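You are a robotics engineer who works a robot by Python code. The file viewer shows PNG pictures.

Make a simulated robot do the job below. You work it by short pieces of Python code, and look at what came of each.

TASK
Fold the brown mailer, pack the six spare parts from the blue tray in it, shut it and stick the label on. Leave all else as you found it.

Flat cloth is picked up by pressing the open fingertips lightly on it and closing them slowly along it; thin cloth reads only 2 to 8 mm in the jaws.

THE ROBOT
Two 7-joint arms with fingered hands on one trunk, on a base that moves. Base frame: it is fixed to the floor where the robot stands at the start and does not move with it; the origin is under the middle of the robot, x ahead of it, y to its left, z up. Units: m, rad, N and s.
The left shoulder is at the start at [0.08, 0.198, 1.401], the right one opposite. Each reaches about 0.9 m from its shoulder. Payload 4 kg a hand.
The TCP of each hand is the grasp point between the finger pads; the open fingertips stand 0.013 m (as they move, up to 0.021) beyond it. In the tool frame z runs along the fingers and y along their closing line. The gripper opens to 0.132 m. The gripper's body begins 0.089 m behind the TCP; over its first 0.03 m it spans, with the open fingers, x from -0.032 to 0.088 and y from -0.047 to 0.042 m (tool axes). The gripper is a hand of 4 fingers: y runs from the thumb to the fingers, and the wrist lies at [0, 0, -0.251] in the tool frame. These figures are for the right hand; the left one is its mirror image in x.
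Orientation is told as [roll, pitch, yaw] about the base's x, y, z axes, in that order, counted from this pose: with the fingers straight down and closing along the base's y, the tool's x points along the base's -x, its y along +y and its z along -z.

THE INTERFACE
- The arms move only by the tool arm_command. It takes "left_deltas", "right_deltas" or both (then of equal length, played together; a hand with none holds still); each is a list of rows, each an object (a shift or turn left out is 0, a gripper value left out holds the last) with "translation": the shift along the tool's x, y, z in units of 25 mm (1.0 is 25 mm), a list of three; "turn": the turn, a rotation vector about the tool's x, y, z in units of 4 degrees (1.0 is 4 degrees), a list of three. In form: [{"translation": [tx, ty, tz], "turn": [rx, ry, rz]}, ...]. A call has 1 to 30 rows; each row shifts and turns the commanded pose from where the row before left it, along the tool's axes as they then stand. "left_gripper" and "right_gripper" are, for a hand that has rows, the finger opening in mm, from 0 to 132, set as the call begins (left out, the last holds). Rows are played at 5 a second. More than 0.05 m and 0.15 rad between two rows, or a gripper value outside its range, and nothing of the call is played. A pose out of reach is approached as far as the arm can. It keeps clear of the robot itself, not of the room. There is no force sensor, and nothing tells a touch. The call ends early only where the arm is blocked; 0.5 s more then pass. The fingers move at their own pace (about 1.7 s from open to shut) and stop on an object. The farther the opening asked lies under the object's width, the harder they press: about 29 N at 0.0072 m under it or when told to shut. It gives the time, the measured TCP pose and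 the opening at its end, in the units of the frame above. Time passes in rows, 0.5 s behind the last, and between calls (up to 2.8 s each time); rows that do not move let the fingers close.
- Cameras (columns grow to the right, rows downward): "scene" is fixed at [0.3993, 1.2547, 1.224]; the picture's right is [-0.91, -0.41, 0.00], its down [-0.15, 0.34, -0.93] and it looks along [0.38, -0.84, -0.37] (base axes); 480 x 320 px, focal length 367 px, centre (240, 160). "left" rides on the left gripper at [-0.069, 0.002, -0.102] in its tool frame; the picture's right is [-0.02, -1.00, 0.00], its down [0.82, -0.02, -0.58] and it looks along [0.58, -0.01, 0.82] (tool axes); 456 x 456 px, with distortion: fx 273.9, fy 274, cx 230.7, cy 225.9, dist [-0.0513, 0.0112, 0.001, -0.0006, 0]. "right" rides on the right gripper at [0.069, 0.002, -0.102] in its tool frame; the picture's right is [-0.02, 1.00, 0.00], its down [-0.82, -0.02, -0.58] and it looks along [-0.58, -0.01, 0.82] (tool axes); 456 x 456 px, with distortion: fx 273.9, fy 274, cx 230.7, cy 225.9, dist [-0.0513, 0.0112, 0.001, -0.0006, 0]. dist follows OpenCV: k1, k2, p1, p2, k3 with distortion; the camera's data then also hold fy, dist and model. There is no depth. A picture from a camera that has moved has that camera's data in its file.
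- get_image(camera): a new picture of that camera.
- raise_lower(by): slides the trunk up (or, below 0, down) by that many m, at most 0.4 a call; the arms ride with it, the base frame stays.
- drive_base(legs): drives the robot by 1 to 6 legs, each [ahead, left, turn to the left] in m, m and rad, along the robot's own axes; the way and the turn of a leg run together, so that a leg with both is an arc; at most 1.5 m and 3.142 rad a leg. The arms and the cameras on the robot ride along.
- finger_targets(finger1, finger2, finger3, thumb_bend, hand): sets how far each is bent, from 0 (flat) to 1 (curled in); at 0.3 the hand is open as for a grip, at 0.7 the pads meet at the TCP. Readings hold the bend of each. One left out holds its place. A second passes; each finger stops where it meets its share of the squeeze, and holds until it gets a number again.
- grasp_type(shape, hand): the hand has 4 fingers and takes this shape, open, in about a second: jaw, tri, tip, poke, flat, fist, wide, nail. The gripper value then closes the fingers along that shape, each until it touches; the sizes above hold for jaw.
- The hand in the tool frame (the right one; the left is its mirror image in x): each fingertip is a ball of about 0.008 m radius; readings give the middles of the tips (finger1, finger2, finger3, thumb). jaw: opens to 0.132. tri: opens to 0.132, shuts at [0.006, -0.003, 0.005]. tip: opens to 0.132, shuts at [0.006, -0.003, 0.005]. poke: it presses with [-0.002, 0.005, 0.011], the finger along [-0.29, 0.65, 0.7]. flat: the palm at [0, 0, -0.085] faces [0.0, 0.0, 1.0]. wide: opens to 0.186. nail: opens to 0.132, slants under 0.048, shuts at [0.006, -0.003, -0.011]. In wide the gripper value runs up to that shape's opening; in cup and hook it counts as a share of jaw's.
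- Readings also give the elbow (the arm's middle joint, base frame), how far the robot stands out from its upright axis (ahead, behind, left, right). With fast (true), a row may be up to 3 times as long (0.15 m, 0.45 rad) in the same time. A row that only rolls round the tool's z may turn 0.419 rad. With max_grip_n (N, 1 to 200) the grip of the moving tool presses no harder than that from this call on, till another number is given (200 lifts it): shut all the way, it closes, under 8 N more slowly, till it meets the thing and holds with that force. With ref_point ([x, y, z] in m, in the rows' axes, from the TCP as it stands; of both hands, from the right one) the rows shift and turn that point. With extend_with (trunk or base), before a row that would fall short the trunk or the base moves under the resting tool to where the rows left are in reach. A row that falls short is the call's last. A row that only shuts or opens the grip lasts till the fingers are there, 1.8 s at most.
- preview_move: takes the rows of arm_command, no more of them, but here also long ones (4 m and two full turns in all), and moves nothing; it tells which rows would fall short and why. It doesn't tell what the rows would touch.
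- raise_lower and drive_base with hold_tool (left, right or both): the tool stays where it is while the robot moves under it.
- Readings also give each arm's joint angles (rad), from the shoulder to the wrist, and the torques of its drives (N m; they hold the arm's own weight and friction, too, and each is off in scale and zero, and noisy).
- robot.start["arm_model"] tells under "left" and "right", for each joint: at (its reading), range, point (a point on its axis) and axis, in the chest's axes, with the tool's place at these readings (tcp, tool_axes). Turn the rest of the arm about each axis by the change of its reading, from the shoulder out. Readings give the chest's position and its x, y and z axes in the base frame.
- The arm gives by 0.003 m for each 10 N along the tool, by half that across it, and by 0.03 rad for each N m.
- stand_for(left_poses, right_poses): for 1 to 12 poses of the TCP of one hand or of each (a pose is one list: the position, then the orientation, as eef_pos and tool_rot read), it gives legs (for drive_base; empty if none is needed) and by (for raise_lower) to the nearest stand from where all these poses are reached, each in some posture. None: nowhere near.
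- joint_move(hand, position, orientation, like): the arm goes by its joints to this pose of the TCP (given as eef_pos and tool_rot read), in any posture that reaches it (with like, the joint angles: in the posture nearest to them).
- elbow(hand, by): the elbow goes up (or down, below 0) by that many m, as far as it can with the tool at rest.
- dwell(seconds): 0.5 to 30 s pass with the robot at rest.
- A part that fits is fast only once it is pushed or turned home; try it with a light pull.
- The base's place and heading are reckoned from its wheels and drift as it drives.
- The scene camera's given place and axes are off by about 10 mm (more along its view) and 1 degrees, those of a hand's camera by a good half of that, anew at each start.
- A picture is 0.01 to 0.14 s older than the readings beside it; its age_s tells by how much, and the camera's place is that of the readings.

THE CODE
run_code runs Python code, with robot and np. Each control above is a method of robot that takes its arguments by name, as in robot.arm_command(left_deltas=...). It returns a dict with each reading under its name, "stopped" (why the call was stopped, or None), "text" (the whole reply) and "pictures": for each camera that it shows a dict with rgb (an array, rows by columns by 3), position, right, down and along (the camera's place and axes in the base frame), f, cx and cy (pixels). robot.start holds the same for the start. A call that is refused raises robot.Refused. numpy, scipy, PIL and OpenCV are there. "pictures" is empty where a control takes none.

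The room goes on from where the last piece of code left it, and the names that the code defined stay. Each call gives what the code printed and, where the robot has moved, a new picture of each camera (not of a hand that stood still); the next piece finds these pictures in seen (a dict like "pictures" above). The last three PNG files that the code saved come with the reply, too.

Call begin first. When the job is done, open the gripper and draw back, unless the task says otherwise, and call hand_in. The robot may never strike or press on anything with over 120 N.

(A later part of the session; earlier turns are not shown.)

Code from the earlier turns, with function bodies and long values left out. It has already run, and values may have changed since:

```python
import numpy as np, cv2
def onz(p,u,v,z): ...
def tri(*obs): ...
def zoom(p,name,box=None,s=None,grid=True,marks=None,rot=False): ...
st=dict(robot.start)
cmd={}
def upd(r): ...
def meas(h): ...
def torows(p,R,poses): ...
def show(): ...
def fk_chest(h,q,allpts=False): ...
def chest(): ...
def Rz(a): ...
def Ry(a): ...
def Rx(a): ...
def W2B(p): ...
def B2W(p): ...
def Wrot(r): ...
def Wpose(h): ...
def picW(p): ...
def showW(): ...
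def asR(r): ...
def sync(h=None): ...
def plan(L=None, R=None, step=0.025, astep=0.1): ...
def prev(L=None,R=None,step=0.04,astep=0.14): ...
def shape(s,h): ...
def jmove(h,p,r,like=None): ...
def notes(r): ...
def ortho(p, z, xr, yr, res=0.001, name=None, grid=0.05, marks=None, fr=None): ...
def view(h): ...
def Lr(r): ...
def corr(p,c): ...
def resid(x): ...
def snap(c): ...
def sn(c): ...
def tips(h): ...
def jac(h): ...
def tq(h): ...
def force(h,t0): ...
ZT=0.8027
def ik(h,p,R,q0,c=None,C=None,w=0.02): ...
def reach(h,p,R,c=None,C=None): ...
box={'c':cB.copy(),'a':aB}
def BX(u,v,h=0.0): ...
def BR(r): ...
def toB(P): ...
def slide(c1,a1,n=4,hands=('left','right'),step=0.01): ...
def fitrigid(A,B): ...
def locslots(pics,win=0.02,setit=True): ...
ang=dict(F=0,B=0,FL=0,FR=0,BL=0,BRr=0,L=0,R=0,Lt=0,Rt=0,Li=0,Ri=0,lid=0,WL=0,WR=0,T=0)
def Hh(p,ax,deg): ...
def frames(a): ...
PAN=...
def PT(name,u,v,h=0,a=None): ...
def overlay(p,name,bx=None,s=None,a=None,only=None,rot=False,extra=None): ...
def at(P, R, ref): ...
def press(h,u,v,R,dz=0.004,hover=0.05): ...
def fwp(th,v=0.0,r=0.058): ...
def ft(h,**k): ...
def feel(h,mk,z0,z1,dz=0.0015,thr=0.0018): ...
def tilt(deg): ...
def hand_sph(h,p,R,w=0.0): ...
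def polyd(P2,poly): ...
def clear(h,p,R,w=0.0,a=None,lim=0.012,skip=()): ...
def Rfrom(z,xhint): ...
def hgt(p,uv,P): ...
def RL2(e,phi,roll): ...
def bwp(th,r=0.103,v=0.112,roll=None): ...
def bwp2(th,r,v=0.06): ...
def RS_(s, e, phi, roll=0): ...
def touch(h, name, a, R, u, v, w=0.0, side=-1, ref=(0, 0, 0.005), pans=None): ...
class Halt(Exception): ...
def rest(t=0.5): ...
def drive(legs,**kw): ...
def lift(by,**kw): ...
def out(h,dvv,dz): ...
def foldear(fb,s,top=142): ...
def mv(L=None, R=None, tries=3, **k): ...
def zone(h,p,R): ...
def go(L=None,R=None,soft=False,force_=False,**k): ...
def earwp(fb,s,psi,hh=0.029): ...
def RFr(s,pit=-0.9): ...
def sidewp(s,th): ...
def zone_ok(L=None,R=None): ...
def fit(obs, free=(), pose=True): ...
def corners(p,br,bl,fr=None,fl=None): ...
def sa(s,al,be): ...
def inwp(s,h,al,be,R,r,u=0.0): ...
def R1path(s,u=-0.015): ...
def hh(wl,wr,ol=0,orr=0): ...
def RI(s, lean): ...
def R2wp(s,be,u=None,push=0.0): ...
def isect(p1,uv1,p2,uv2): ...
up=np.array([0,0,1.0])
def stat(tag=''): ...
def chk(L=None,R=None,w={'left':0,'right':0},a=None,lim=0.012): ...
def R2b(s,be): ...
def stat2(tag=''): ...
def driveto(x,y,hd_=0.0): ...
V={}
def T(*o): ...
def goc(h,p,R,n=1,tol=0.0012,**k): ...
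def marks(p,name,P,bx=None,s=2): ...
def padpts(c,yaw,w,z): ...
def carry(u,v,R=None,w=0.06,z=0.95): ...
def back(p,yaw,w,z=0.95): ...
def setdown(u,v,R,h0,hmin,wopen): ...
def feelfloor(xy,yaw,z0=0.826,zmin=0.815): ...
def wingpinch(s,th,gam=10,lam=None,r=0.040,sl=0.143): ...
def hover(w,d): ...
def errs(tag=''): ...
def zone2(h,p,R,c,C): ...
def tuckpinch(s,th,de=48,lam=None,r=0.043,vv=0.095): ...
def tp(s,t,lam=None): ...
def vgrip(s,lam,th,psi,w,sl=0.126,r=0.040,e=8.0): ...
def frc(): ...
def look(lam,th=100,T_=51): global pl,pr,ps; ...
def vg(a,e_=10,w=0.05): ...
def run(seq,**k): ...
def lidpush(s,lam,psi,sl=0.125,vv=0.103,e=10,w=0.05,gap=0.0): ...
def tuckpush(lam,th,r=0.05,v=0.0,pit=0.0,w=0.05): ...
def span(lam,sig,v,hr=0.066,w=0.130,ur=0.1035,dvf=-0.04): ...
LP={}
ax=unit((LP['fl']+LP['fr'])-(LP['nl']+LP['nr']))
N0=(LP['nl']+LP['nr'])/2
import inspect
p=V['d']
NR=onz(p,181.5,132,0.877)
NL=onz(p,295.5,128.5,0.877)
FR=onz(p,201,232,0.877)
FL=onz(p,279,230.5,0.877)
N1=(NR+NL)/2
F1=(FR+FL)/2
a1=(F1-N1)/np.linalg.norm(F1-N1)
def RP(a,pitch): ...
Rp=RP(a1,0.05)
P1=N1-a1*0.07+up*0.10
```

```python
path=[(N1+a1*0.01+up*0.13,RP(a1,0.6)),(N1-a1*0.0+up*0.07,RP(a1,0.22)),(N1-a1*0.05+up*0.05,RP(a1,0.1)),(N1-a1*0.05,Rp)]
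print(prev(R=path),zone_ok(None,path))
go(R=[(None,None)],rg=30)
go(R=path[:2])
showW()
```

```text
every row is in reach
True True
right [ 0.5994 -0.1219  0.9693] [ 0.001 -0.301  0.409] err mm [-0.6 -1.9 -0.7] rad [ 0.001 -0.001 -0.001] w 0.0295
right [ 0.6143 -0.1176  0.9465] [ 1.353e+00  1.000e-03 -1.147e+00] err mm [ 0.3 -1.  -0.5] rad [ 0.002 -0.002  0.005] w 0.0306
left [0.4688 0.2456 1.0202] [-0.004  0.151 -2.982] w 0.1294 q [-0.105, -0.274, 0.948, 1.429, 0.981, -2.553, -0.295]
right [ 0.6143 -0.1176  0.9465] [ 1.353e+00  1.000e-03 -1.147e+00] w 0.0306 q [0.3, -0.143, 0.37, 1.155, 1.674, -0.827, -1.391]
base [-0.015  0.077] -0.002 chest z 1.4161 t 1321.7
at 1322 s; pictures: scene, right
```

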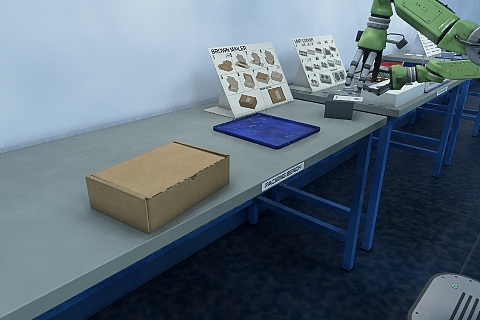

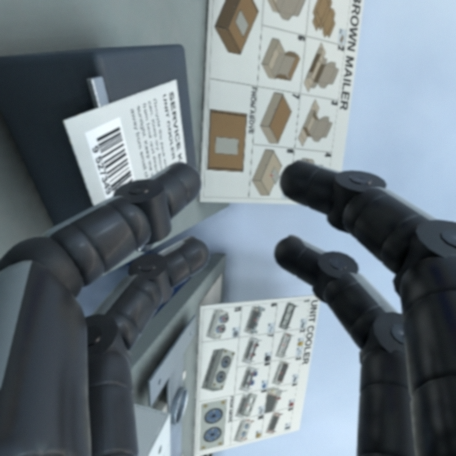

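```python
V['e']=snap('right')
go(R=path[2:3]);goc('right',N1-a1*0.045,Rp)
V['f']=snap('right');zoom(V['f'],'a.png',None,2);zoom(V['e'],'b.png',(30,50,230,250),4)
showW()
```

```text
right [ 0.5677 -0.1381  0.9274] [ 1.47   0.    -1.152] err mm [-0.7 -1.2  0.4] rad [-0.     0.001 -0.   ] w 0.0306
right at [ 0.5725 -0.134   0.8761] off mm [-0.4  0.9 -0.9] w 0.0306
left [0.4687 0.2458 1.0201] [-0.004  0.151 -2.982] w 0.1294 q [-0.105, -0.274, 0.948, 1.428, 0.981, -2.553, -0.295]
right [ 0.5725 -0.134   0.8761] [ 1.516  0.003 -1.152] w 0.0306 q [0.403, 0.07, 0.049, 0.878, 2.281, -1.087, -1.969]
base [-0.015  0.077] -0.002 chest z 1.4166 t 1324.4
at 1324 s; pictures: scene, right, a.png, b.png
```

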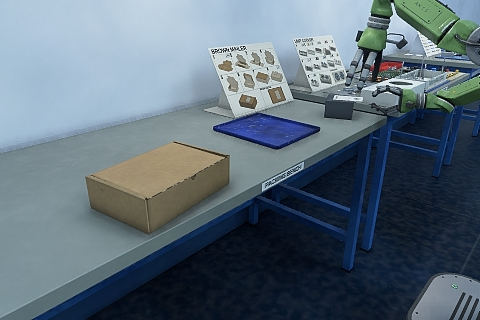

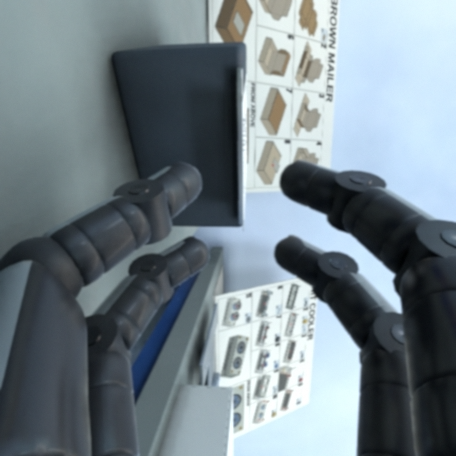

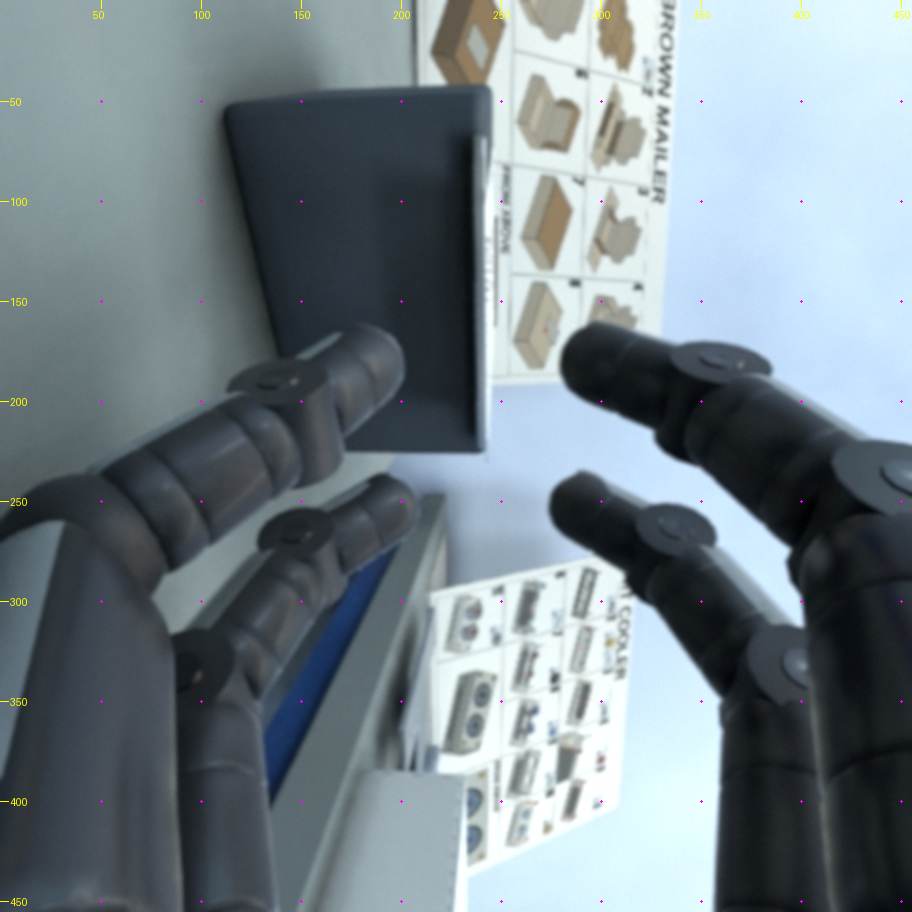

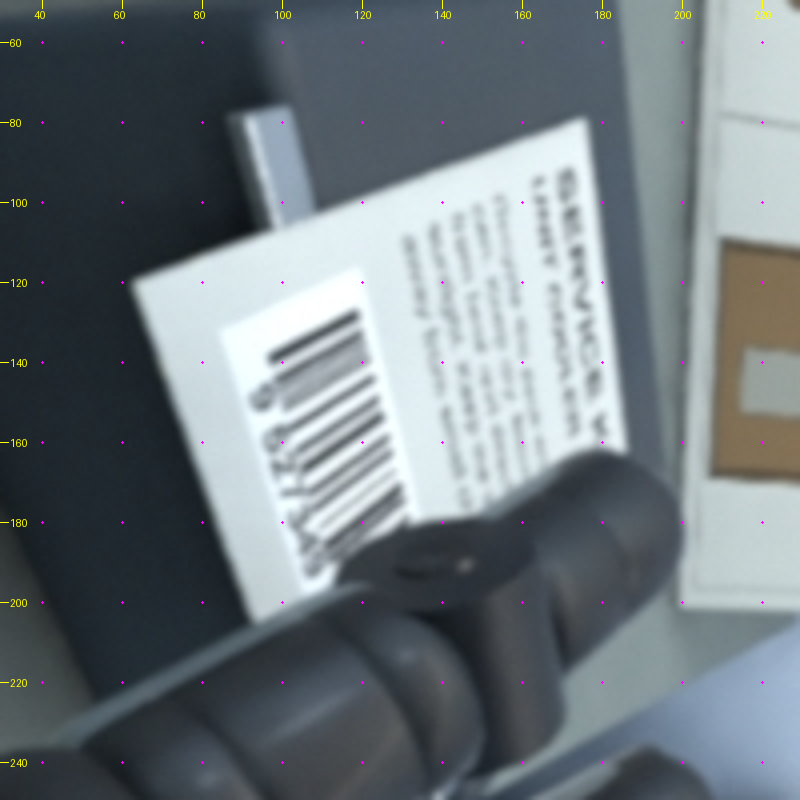

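```python
print(tri((V['d'],295.5,128.5),(V['e'],62.5,120)))
print(tri((V['d'],279,230.5),(V['e'],176,79)))
print('lip',tri((V['d'],306,155.5),(V['e'],90.5,77.5)))
marks(V['f'],'a.png',[NL,NR,FL,FR,N1],(200,40,290,250),5)
print(tips('right'))
zoom(V['f'],'b.png',(215,50,275,240),5,grid=False)
```

```text
(array([ 0.59951817, -0.0805037 ,  0.8725389 ]), [0.0014, 0.0014])
(array([ 0.70657599, -0.03217666,  0.8735952 ]), [0.0007, 0.0007])
lip (array([ 0.6179577 , -0.05883857,  0.87067169]), [0.0007, 0.0007])
[[ 0.57124172 -0.11473014  0.89922362]
 [ 0.58583607 -0.14807528  0.89862613]
 [ 0.58334724 -0.14936204  0.85311031]
 [ 0.5685283  -0.11480266  0.85349527]]
at 1324 s; pictures: a.png, b.png
```

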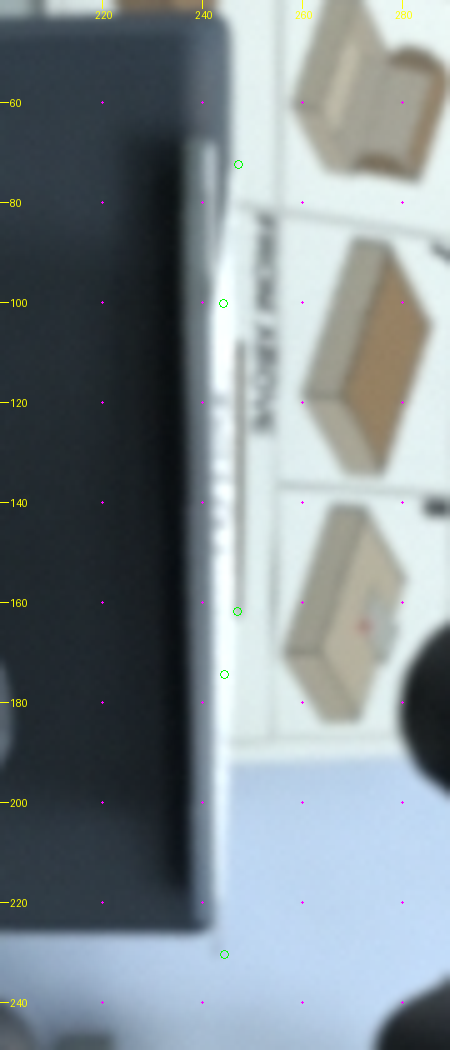

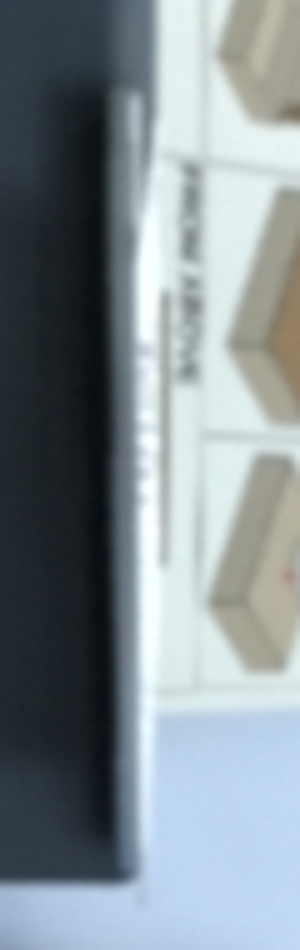

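```python
G=N1+a1*0.007;G[2]=0.8755
go(R=[(G-a1*0.015,Rp)],step=0.012)
V['g']=snap('right')
goc('right',G,Rp,step=0.006)
V['h']=snap('right');zoom(V['h'],'a.png',(130,0,360,300),3);zoom(snap('scene'),'b.png',(300,60,420,140),8)
```

```text
right [ 0.6051 -0.1202  0.874 ] [ 1.516  0.003 -1.152] err mm [-1.6 -0.3 -1.5] rad [ 0.001  0.006 -0.   ] w 0.0306
right at [ 0.6207 -0.1133  0.8772] off mm [0.2 0.4 1.7] w 0.0306
at 1327 s; pictures: scene, right, a.png, b.png
```

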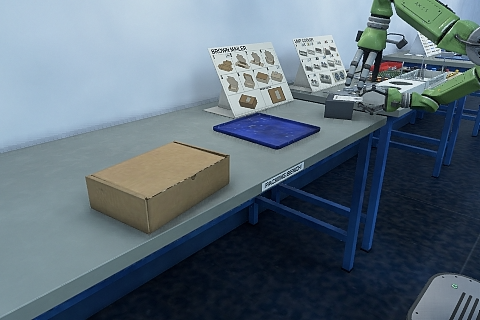

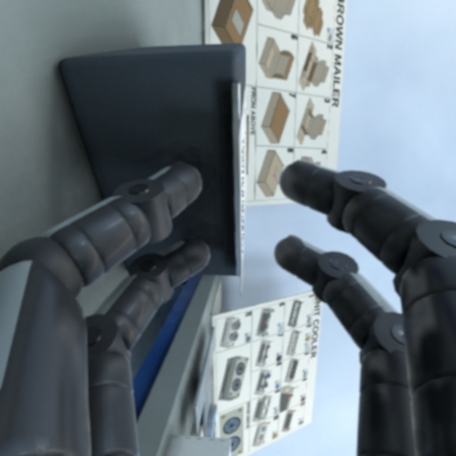

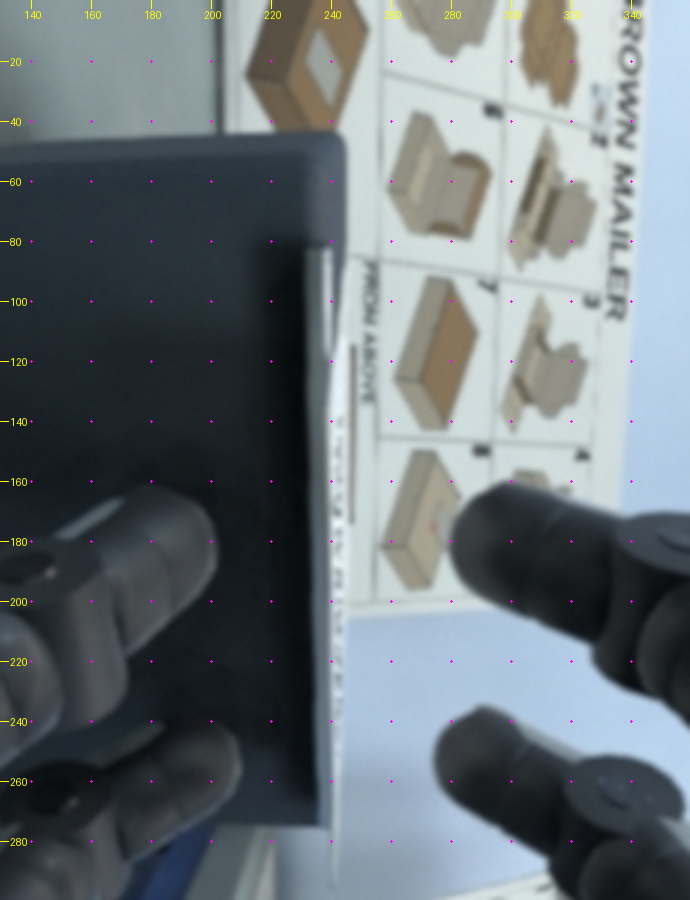

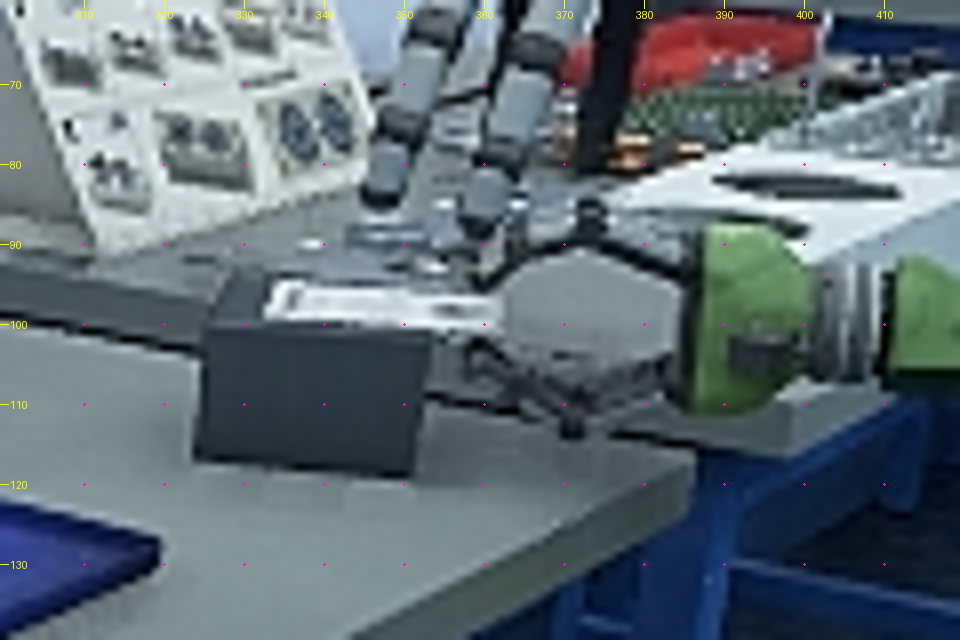

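```python
go(R=[(cmd['right'][0]-up*0.001,None)],quiet=True)
go(R=[(None,None)],rg=0,max_grip_n=12);rest(1.0)
showW();print(st['right_bend'],tips('right').round(4))
V['i']=snap('right');zoom(V['i'],'a.png',(130,0,360,330),3);zoom(snap('scene'),'b.png',(300,60,420,140),8)
T0=tq('right')
```

```text
right [ 0.6219 -0.1135  0.8736] [ 1.516e+00  1.000e-03 -1.152e+00] err mm [ 1.1 -1.2 -1.3] rad [-0.001  0.005 -0.   ] w 0.0
left [0.4686 0.2461 1.0202] [-0.004  0.151 -2.982] w 0.1294 q [-0.106, -0.276, 0.949, 1.429, 0.981, -2.555, -0.295]
right [ 0.6222 -0.1133  0.8737] [ 1.518e+00  1.000e-03 -1.152e+00] w 0.0 q [0.29, 0.264, -0.026, 0.696, 2.409, -1.025, -2.117]
base [-0.015  0.077] -0.002 chest z 1.4166 t 1330.6
[0.71, 0.71, 0.72, 0.7] [[ 0.6193 -0.0945  0.8796]
 [ 0.6341 -0.1276  0.8792]
 [ 0.6322 -0.1274  0.8678]
 [ 0.6177 -0.0944  0.8678]]
at 1331 s; pictures: scene, right, a.png, b.png
```

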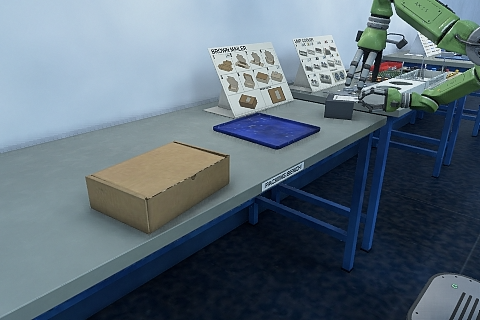

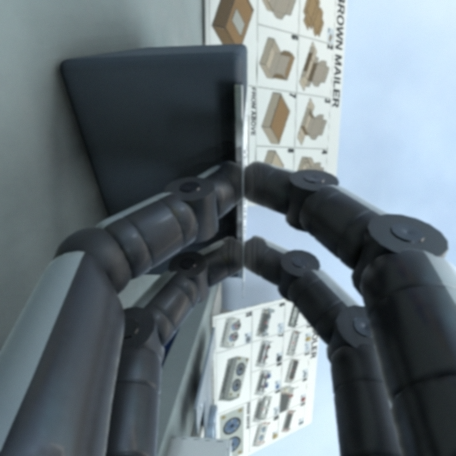

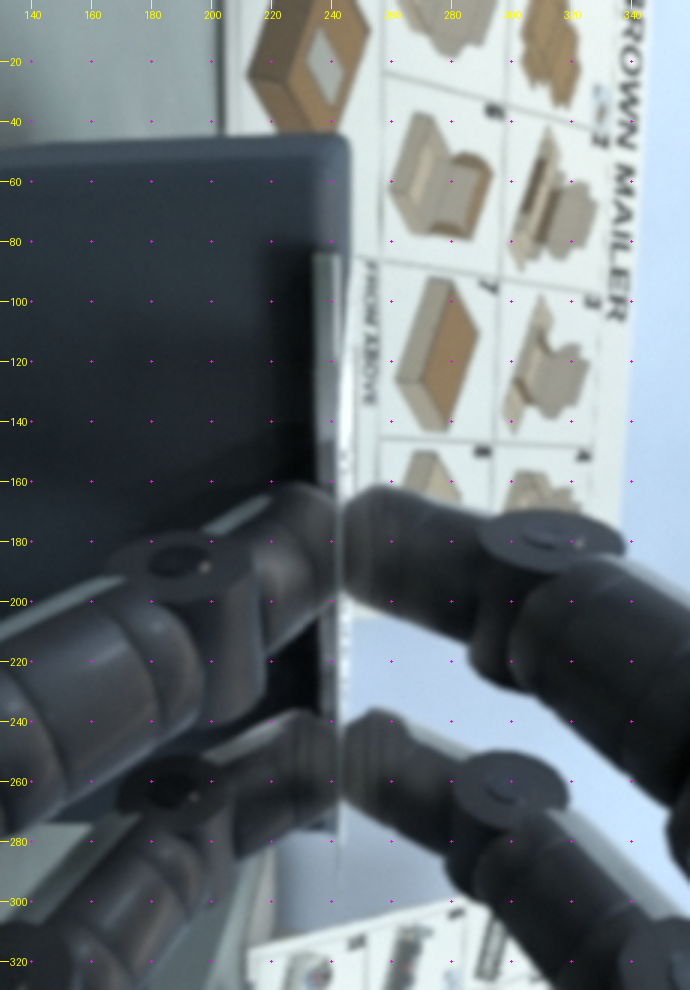

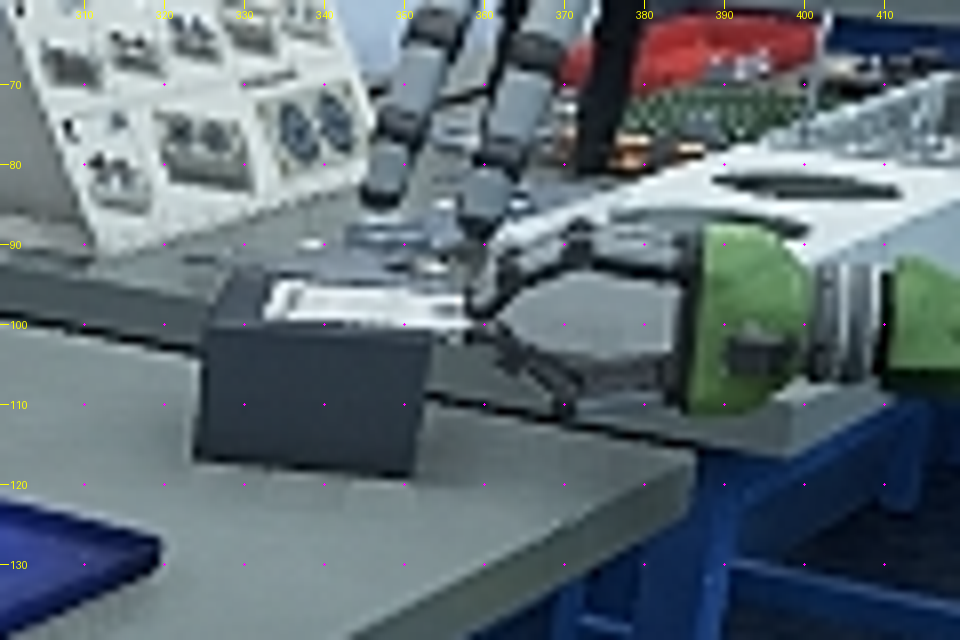

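```python
go(R=[(cmd['right'][0]+up*0.006-a1*0.004,None)],step=0.002)
print(force('right',T0))
V['j']=snap('right');zoom(V['j'],'a.png',(130,0,360,330),3);zoom(snap('scene'),'b.png',(300,60,420,140),8)
```

```text
right [ 0.6158 -0.1156  0.8804] [ 1.516  0.004 -1.152] err mm [-1.3 -1.5 -0.5] rad [ 0.002  0.006 -0.   ] w 0.0
[0.86368077 0.83822781 3.58375234]
at 1332 s; pictures: scene, right, a.png, b.png
```

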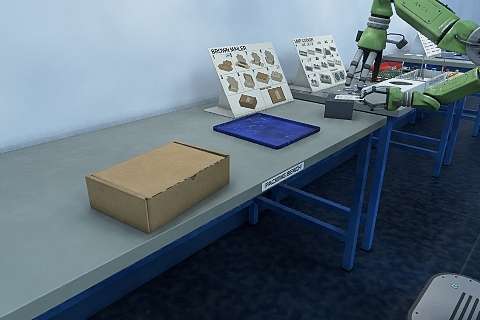

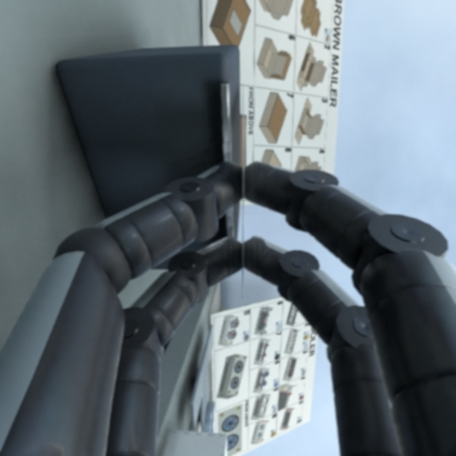

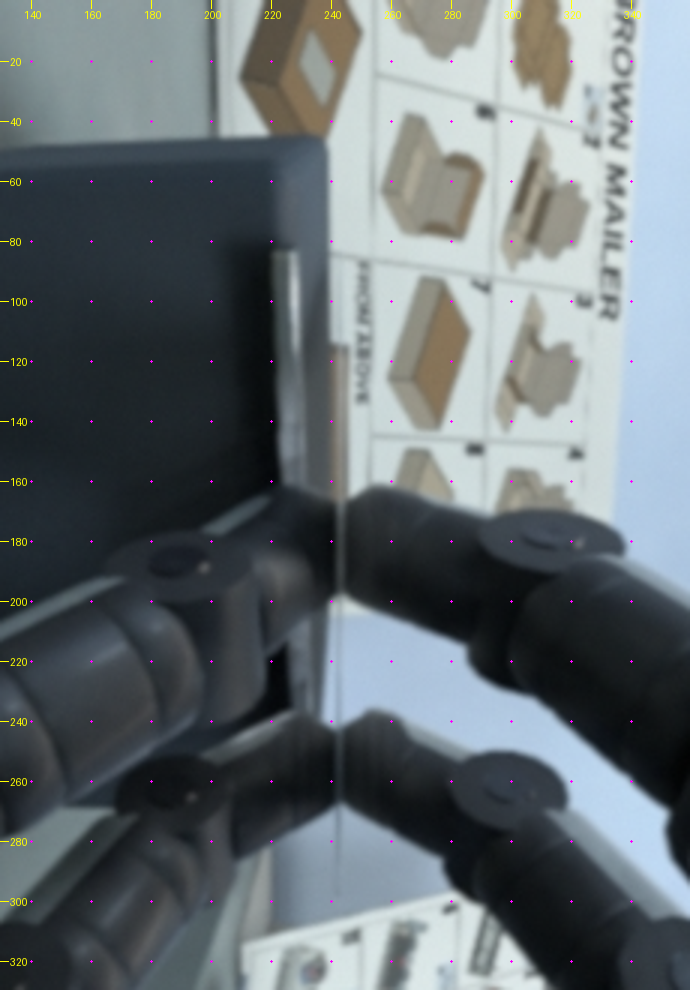

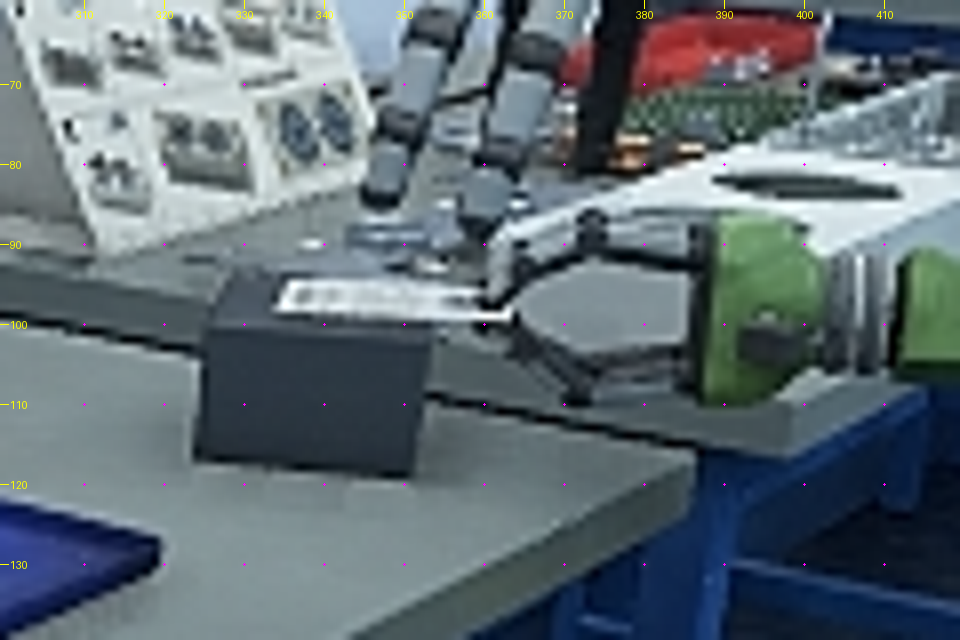

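```python
go(R=[(cmd['right'][0]+up*0.035-a1*0.01,None)],step=0.006)
V['k']=snap('right');zoom(V['k'],'a.png',(130,0,360,330),3);zoom(snap('scene'),'b.png',(300,60,420,140),8)
```

```text
right [ 0.6068 -0.1183  0.9141] [ 1.516  0.003 -1.154] err mm [-1.2 -0.2 -1.8] rad [ 0.001  0.006 -0.002] w 0.0
at 1334 s; pictures: scene, right, a.png, b.png
```

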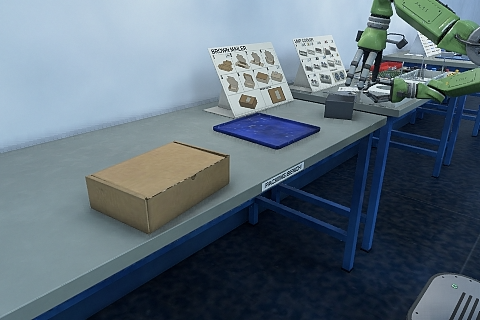

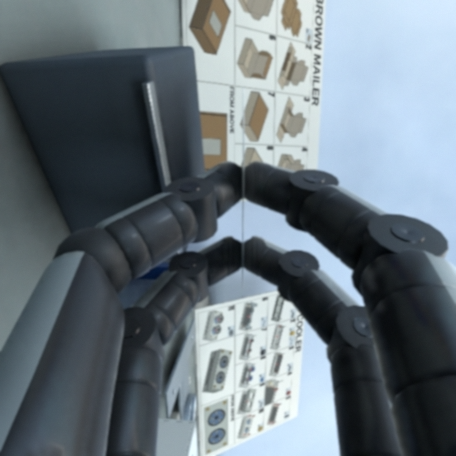

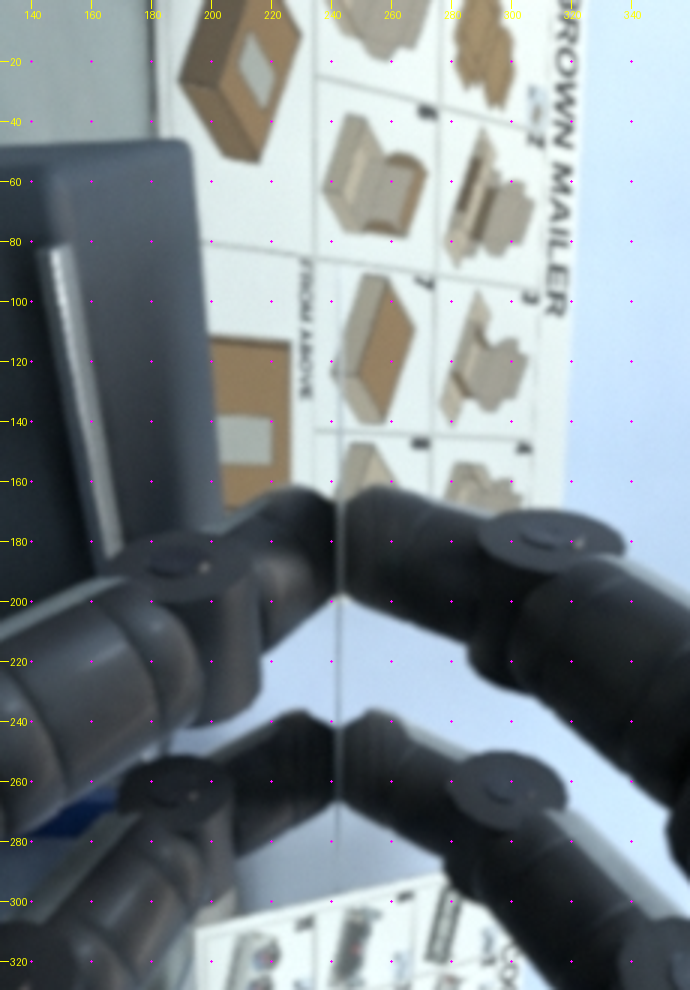

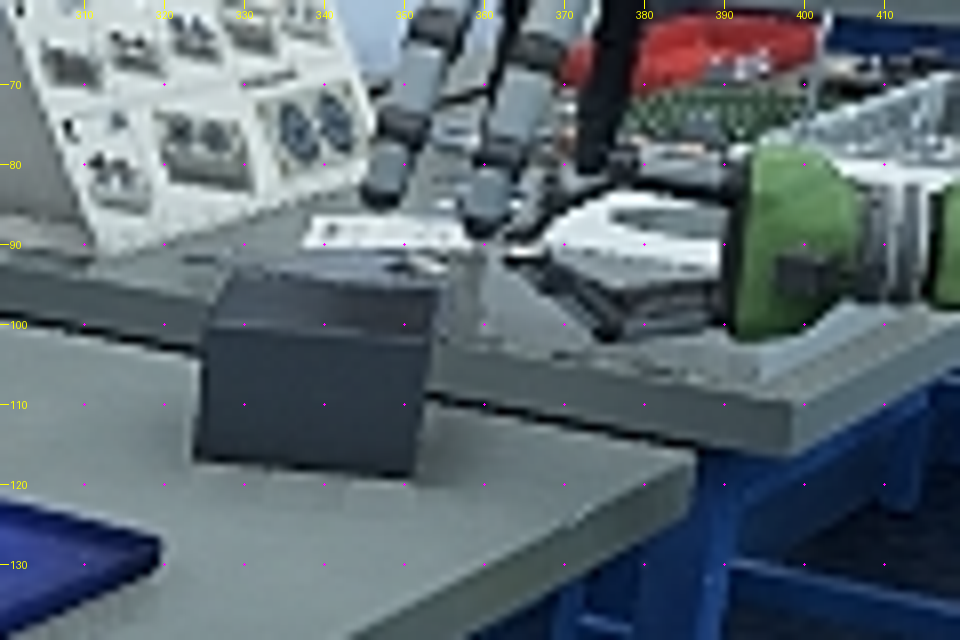

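```python
a2=np.array([np.cos(0.25),np.sin(0.25),0])
path=[(np.array([0.62,-0.11,0.97]),RP(a1,0.08)),(np.array([0.66,-0.05,1.01]),RP(a2,0.15))]
print(prev(R=path),zone_ok(None,path))
go(R=path,step=0.015,astep=0.05)
showW()
zoom(snap('scene'),'b.png',(260,30,440,150),5)
```

```text
every row is in reach
True True
right [ 0.6599 -0.0509  1.0097] [ 1.423 -0.002 -1.322] err mm [-0.1 -0.9 -0.3] rad [-0.001 -0.003 -0.001] w 0.0
left [0.4684 0.2462 1.0202] [-0.004  0.151 -2.982] w 0.1294 q [-0.105, -0.274, 0.948, 1.429, 0.981, -2.555, -0.295]
right [ 0.6599 -0.0509  1.0097] [ 1.423 -0.002 -1.322] w 0.0 q [-0.016, -0.234, 0.592, 1.129, 1.374, -0.278, -1.262]
base [-0.015  0.077] -0.002 chest z 1.4164 t 1336.2
at 1336 s; pictures: scene, right, b.png
```

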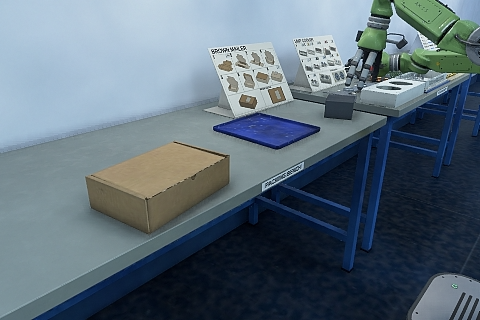

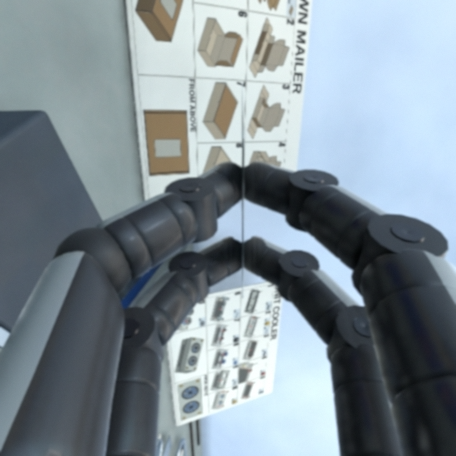

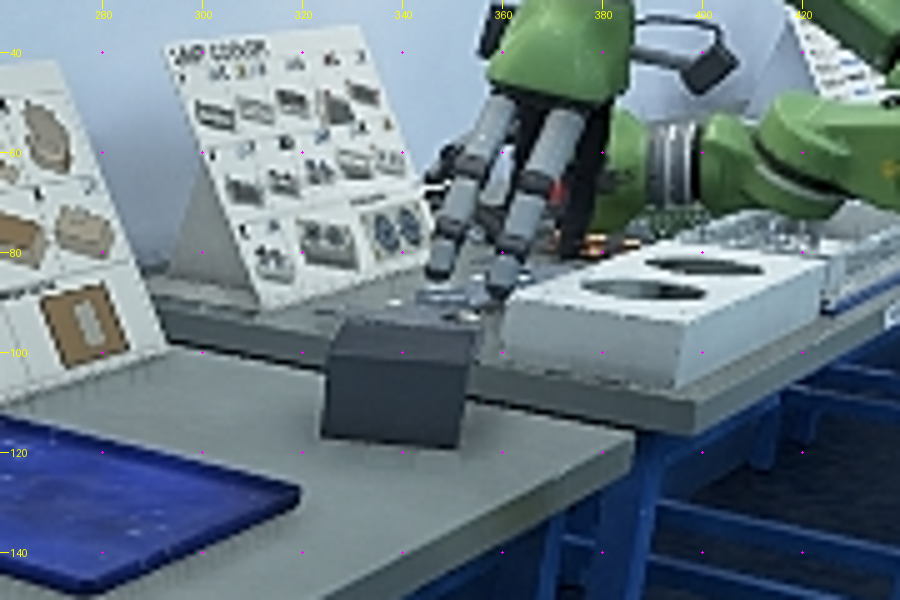

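```python
driveto(0.03,0.80,0.0)
showW()
V['l']=snap('left');zoom(V['l'],'a.png',None,2)
zoom(snap('scene'),'b.png',None,2)
```

```text
left [0.5129 0.943  1.0205] [-0.004  0.152 -2.983] w 0.1294 q [-0.105, -0.274, 0.948, 1.429, 0.981, -2.555, -0.295]
right [0.7029 0.645  1.0096] [ 1.425e+00 -1.000e-03 -1.325e+00] w 0.0 q [-0.016, -0.234, 0.59, 1.129, 1.375, -0.279, -1.264]
base [0.03  0.779] -0.011 chest z 1.4175 t 1341.5
at 1341 s; pictures: scene, right, left, a.png, b.png
```

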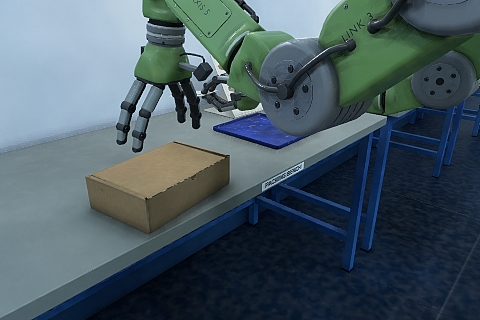

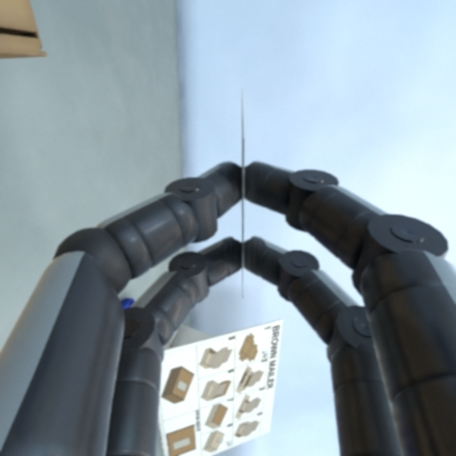

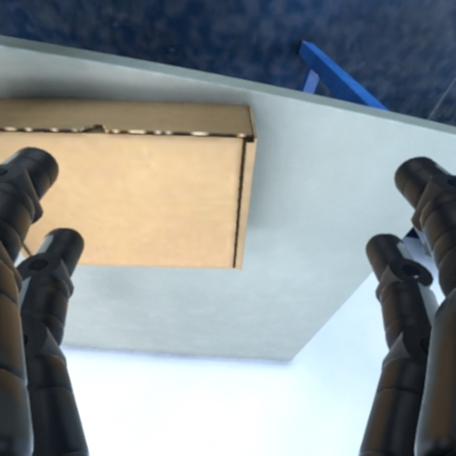

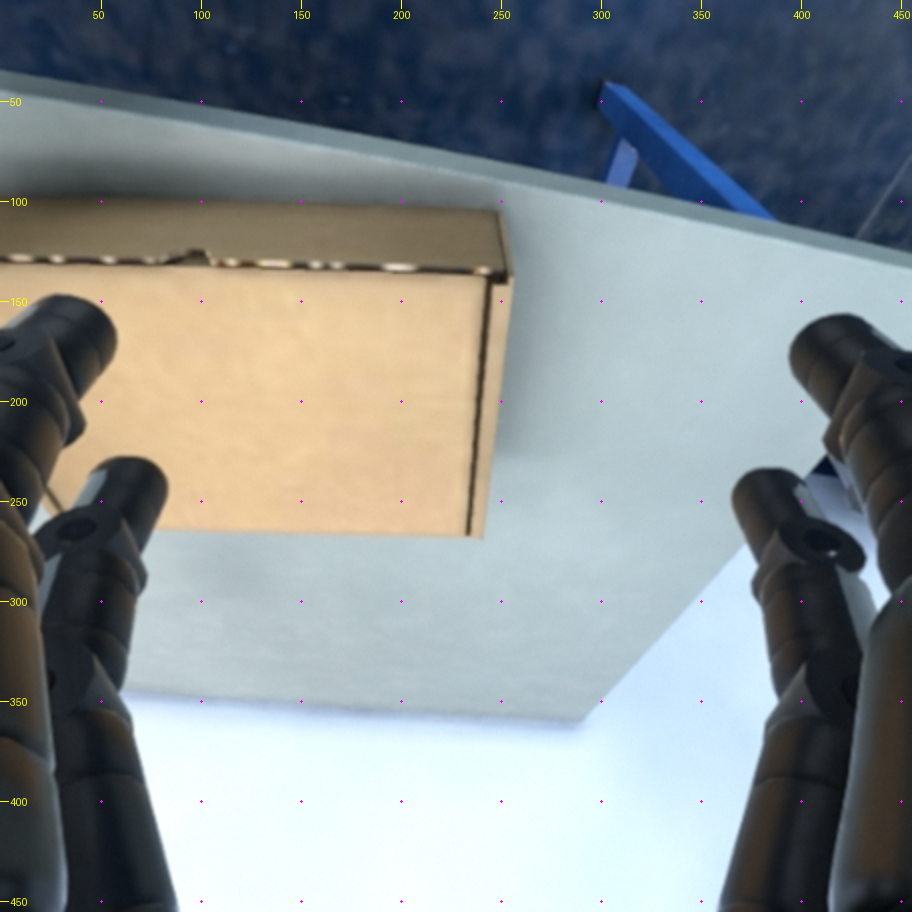

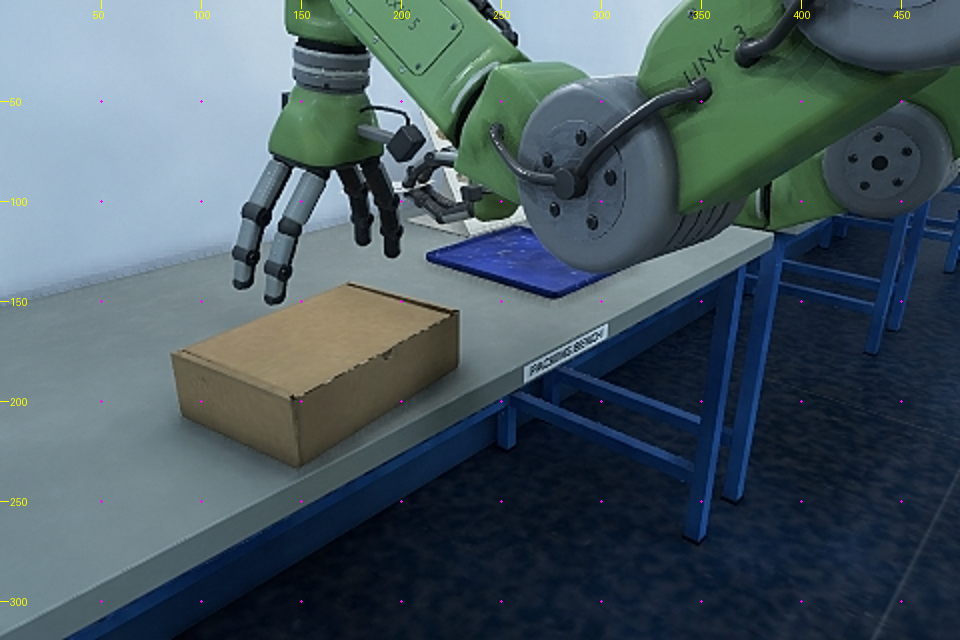

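```python
RL=Wpose('left')[1]
pL=BX(-0.04,0.0,0.27)
print(pL,prev(L=[(pL,RL)]),zone_ok([(pL,RL)],None));chk(L=[(pL,RL)],w={'left':132,'right':0})
```

```text
every row is in reach
[0.61170023 0.85359339 1.0743    ] True True
n 10 {'hh': (72, 'tip', 'cam', 9)}
at 1341 s; pictures: scene
```

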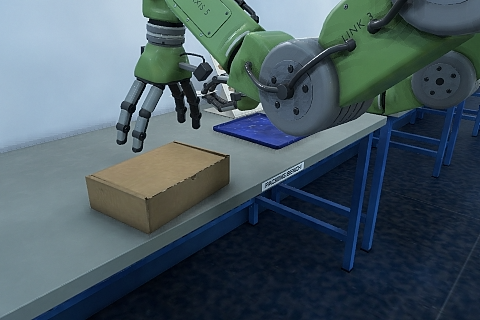

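```python
go(L=[(pL,RL)],step=0.025)
V['m']=snap('left');overlay(V['m'],'a.png',None,2,only=['L','R','lid'])
zoom(V['m'],'b.png',(60,20,420,280),3)
print(PAN.keys())
```

```text
left [0.6142 0.8525 1.0722] [-0.004  0.152 -2.983] err mm [ 2.5 -1.1 -2.1] rad [0. 0. 0.] w 0.1294
dict_keys(['base', 'F', 'B', 'lid', 'T', 'BL', 'FL', 'WL', 'L', 'Lt', 'Li', 'BRr', 'FR', 'WR', 'R', 'Rt', 'Ri'])
at 1344 s; pictures: scene, left, a.png, b.png
```

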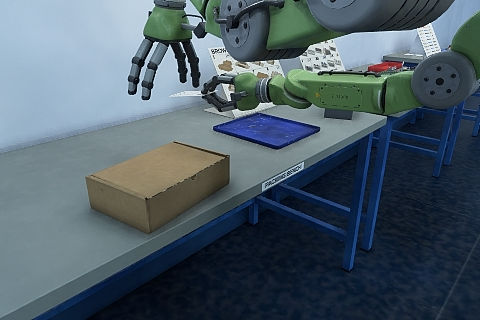

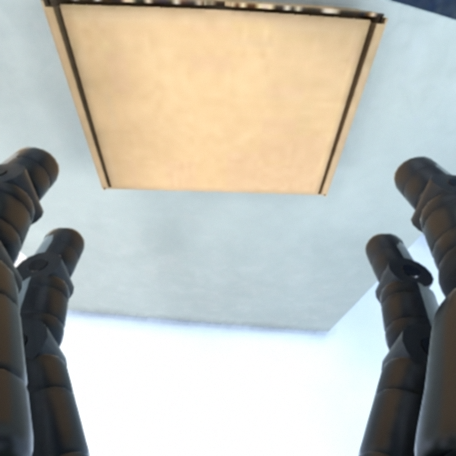

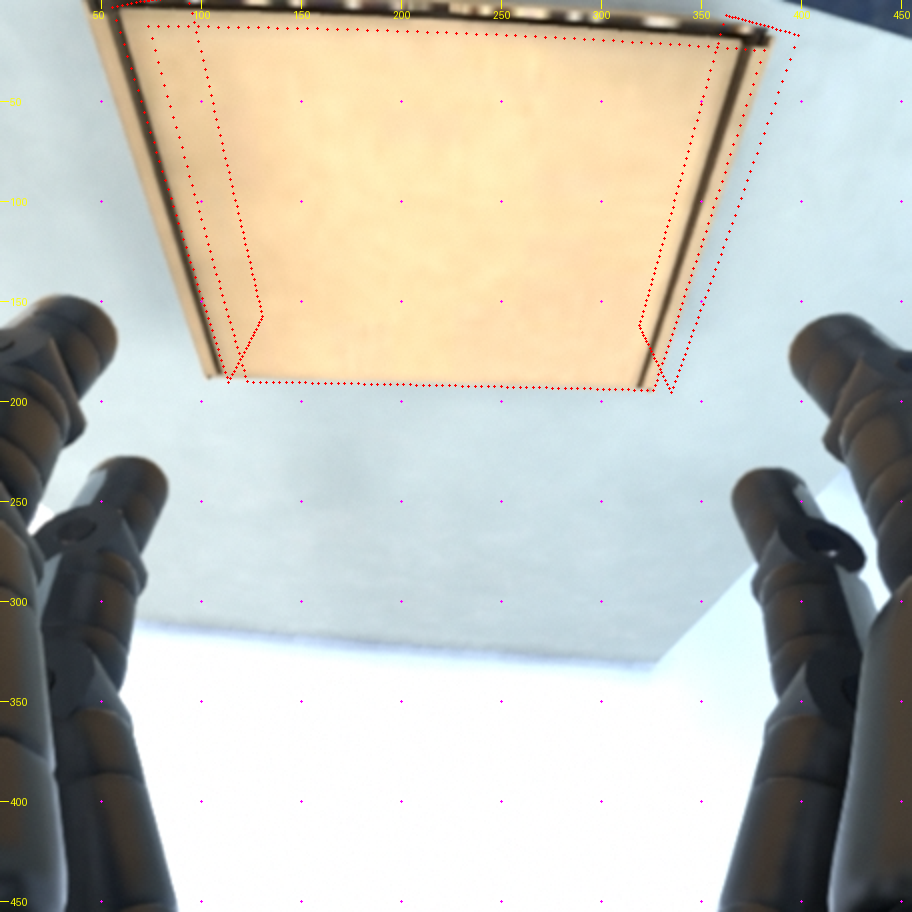

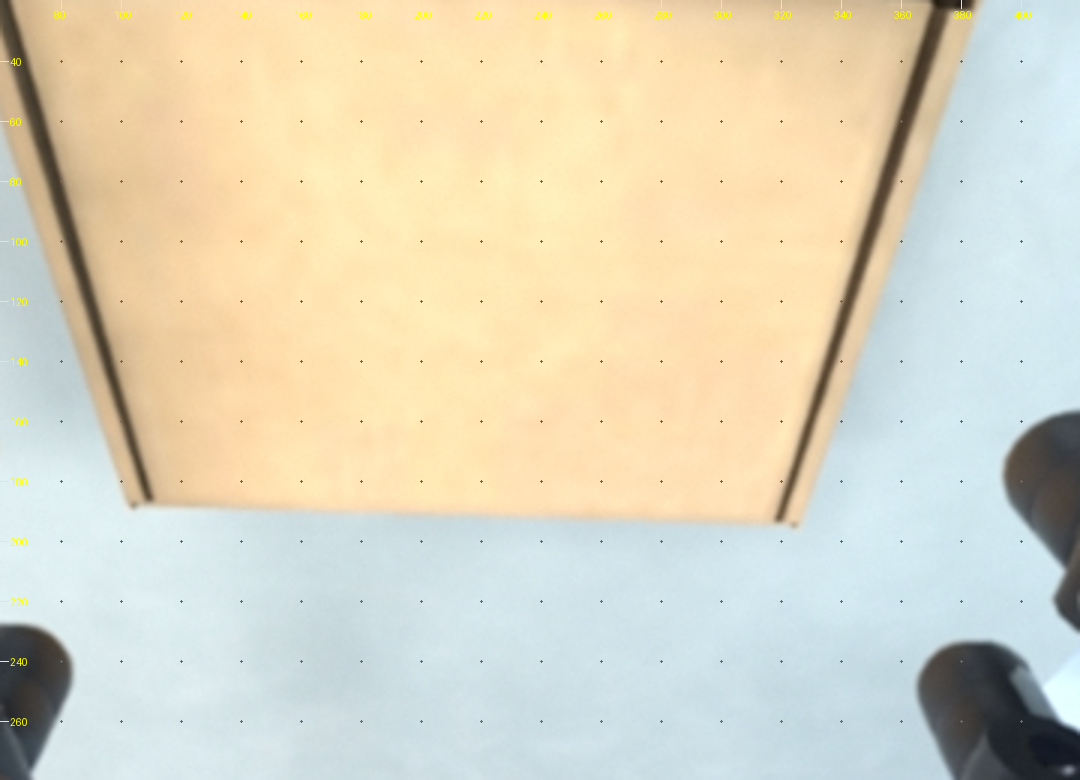

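```python
m,l=V['m'],V['l']
fit([(m,(325.5,195),'L',(0.094,0.2205)),(m,(103,188.5),'R',(0.094,-0.2205)),(m,(386,17.5),'L',(-0.094,0.2205)),
     (l,(255,137),'L',(-0.094,0.2205)),(l,(240.5,268),'L',(0.094,0.2205))])
a=box['a'];du=np.array([np.cos(a),np.sin(a),0]);dv=np.array([-np.sin(a),np.cos(a),0]);RB=Rz(a)
overlay(m,'a.png',None,2,only=['L','R','lid'])
overlay(l,'b.png',None,2,only=['L','R','lid'])
print(tri((m,325.5,195),(l,240.5,268)),tri((m,386,17.5),(l,255,137)))
M=frames(ang)
for q in PAN['lid']: print(np.round((M['lid']@np.array([q[0],q[1],0,1]))[:3],4))
```

```text
box [0.652  0.8471] 0.1396 {} res [-0.9  2.  -0.8  1.8  0.8 -1.8  0.7 -0.4 -0.4  2.4]
(array([0.72352233, 0.99821574, 0.88297484]), [0.0004, 0.0004]) (array([0.54059591, 0.97162217, 0.88422695]), [0.0004, 0.0004])
[ 0.0934 -0.128   0.0774]
[-0.0866 -0.128   0.0758]
[-0.0866  0.128   0.0758]
[0.0934 0.128  0.0774]
at 1344 s; pictures: a.png, b.png
```

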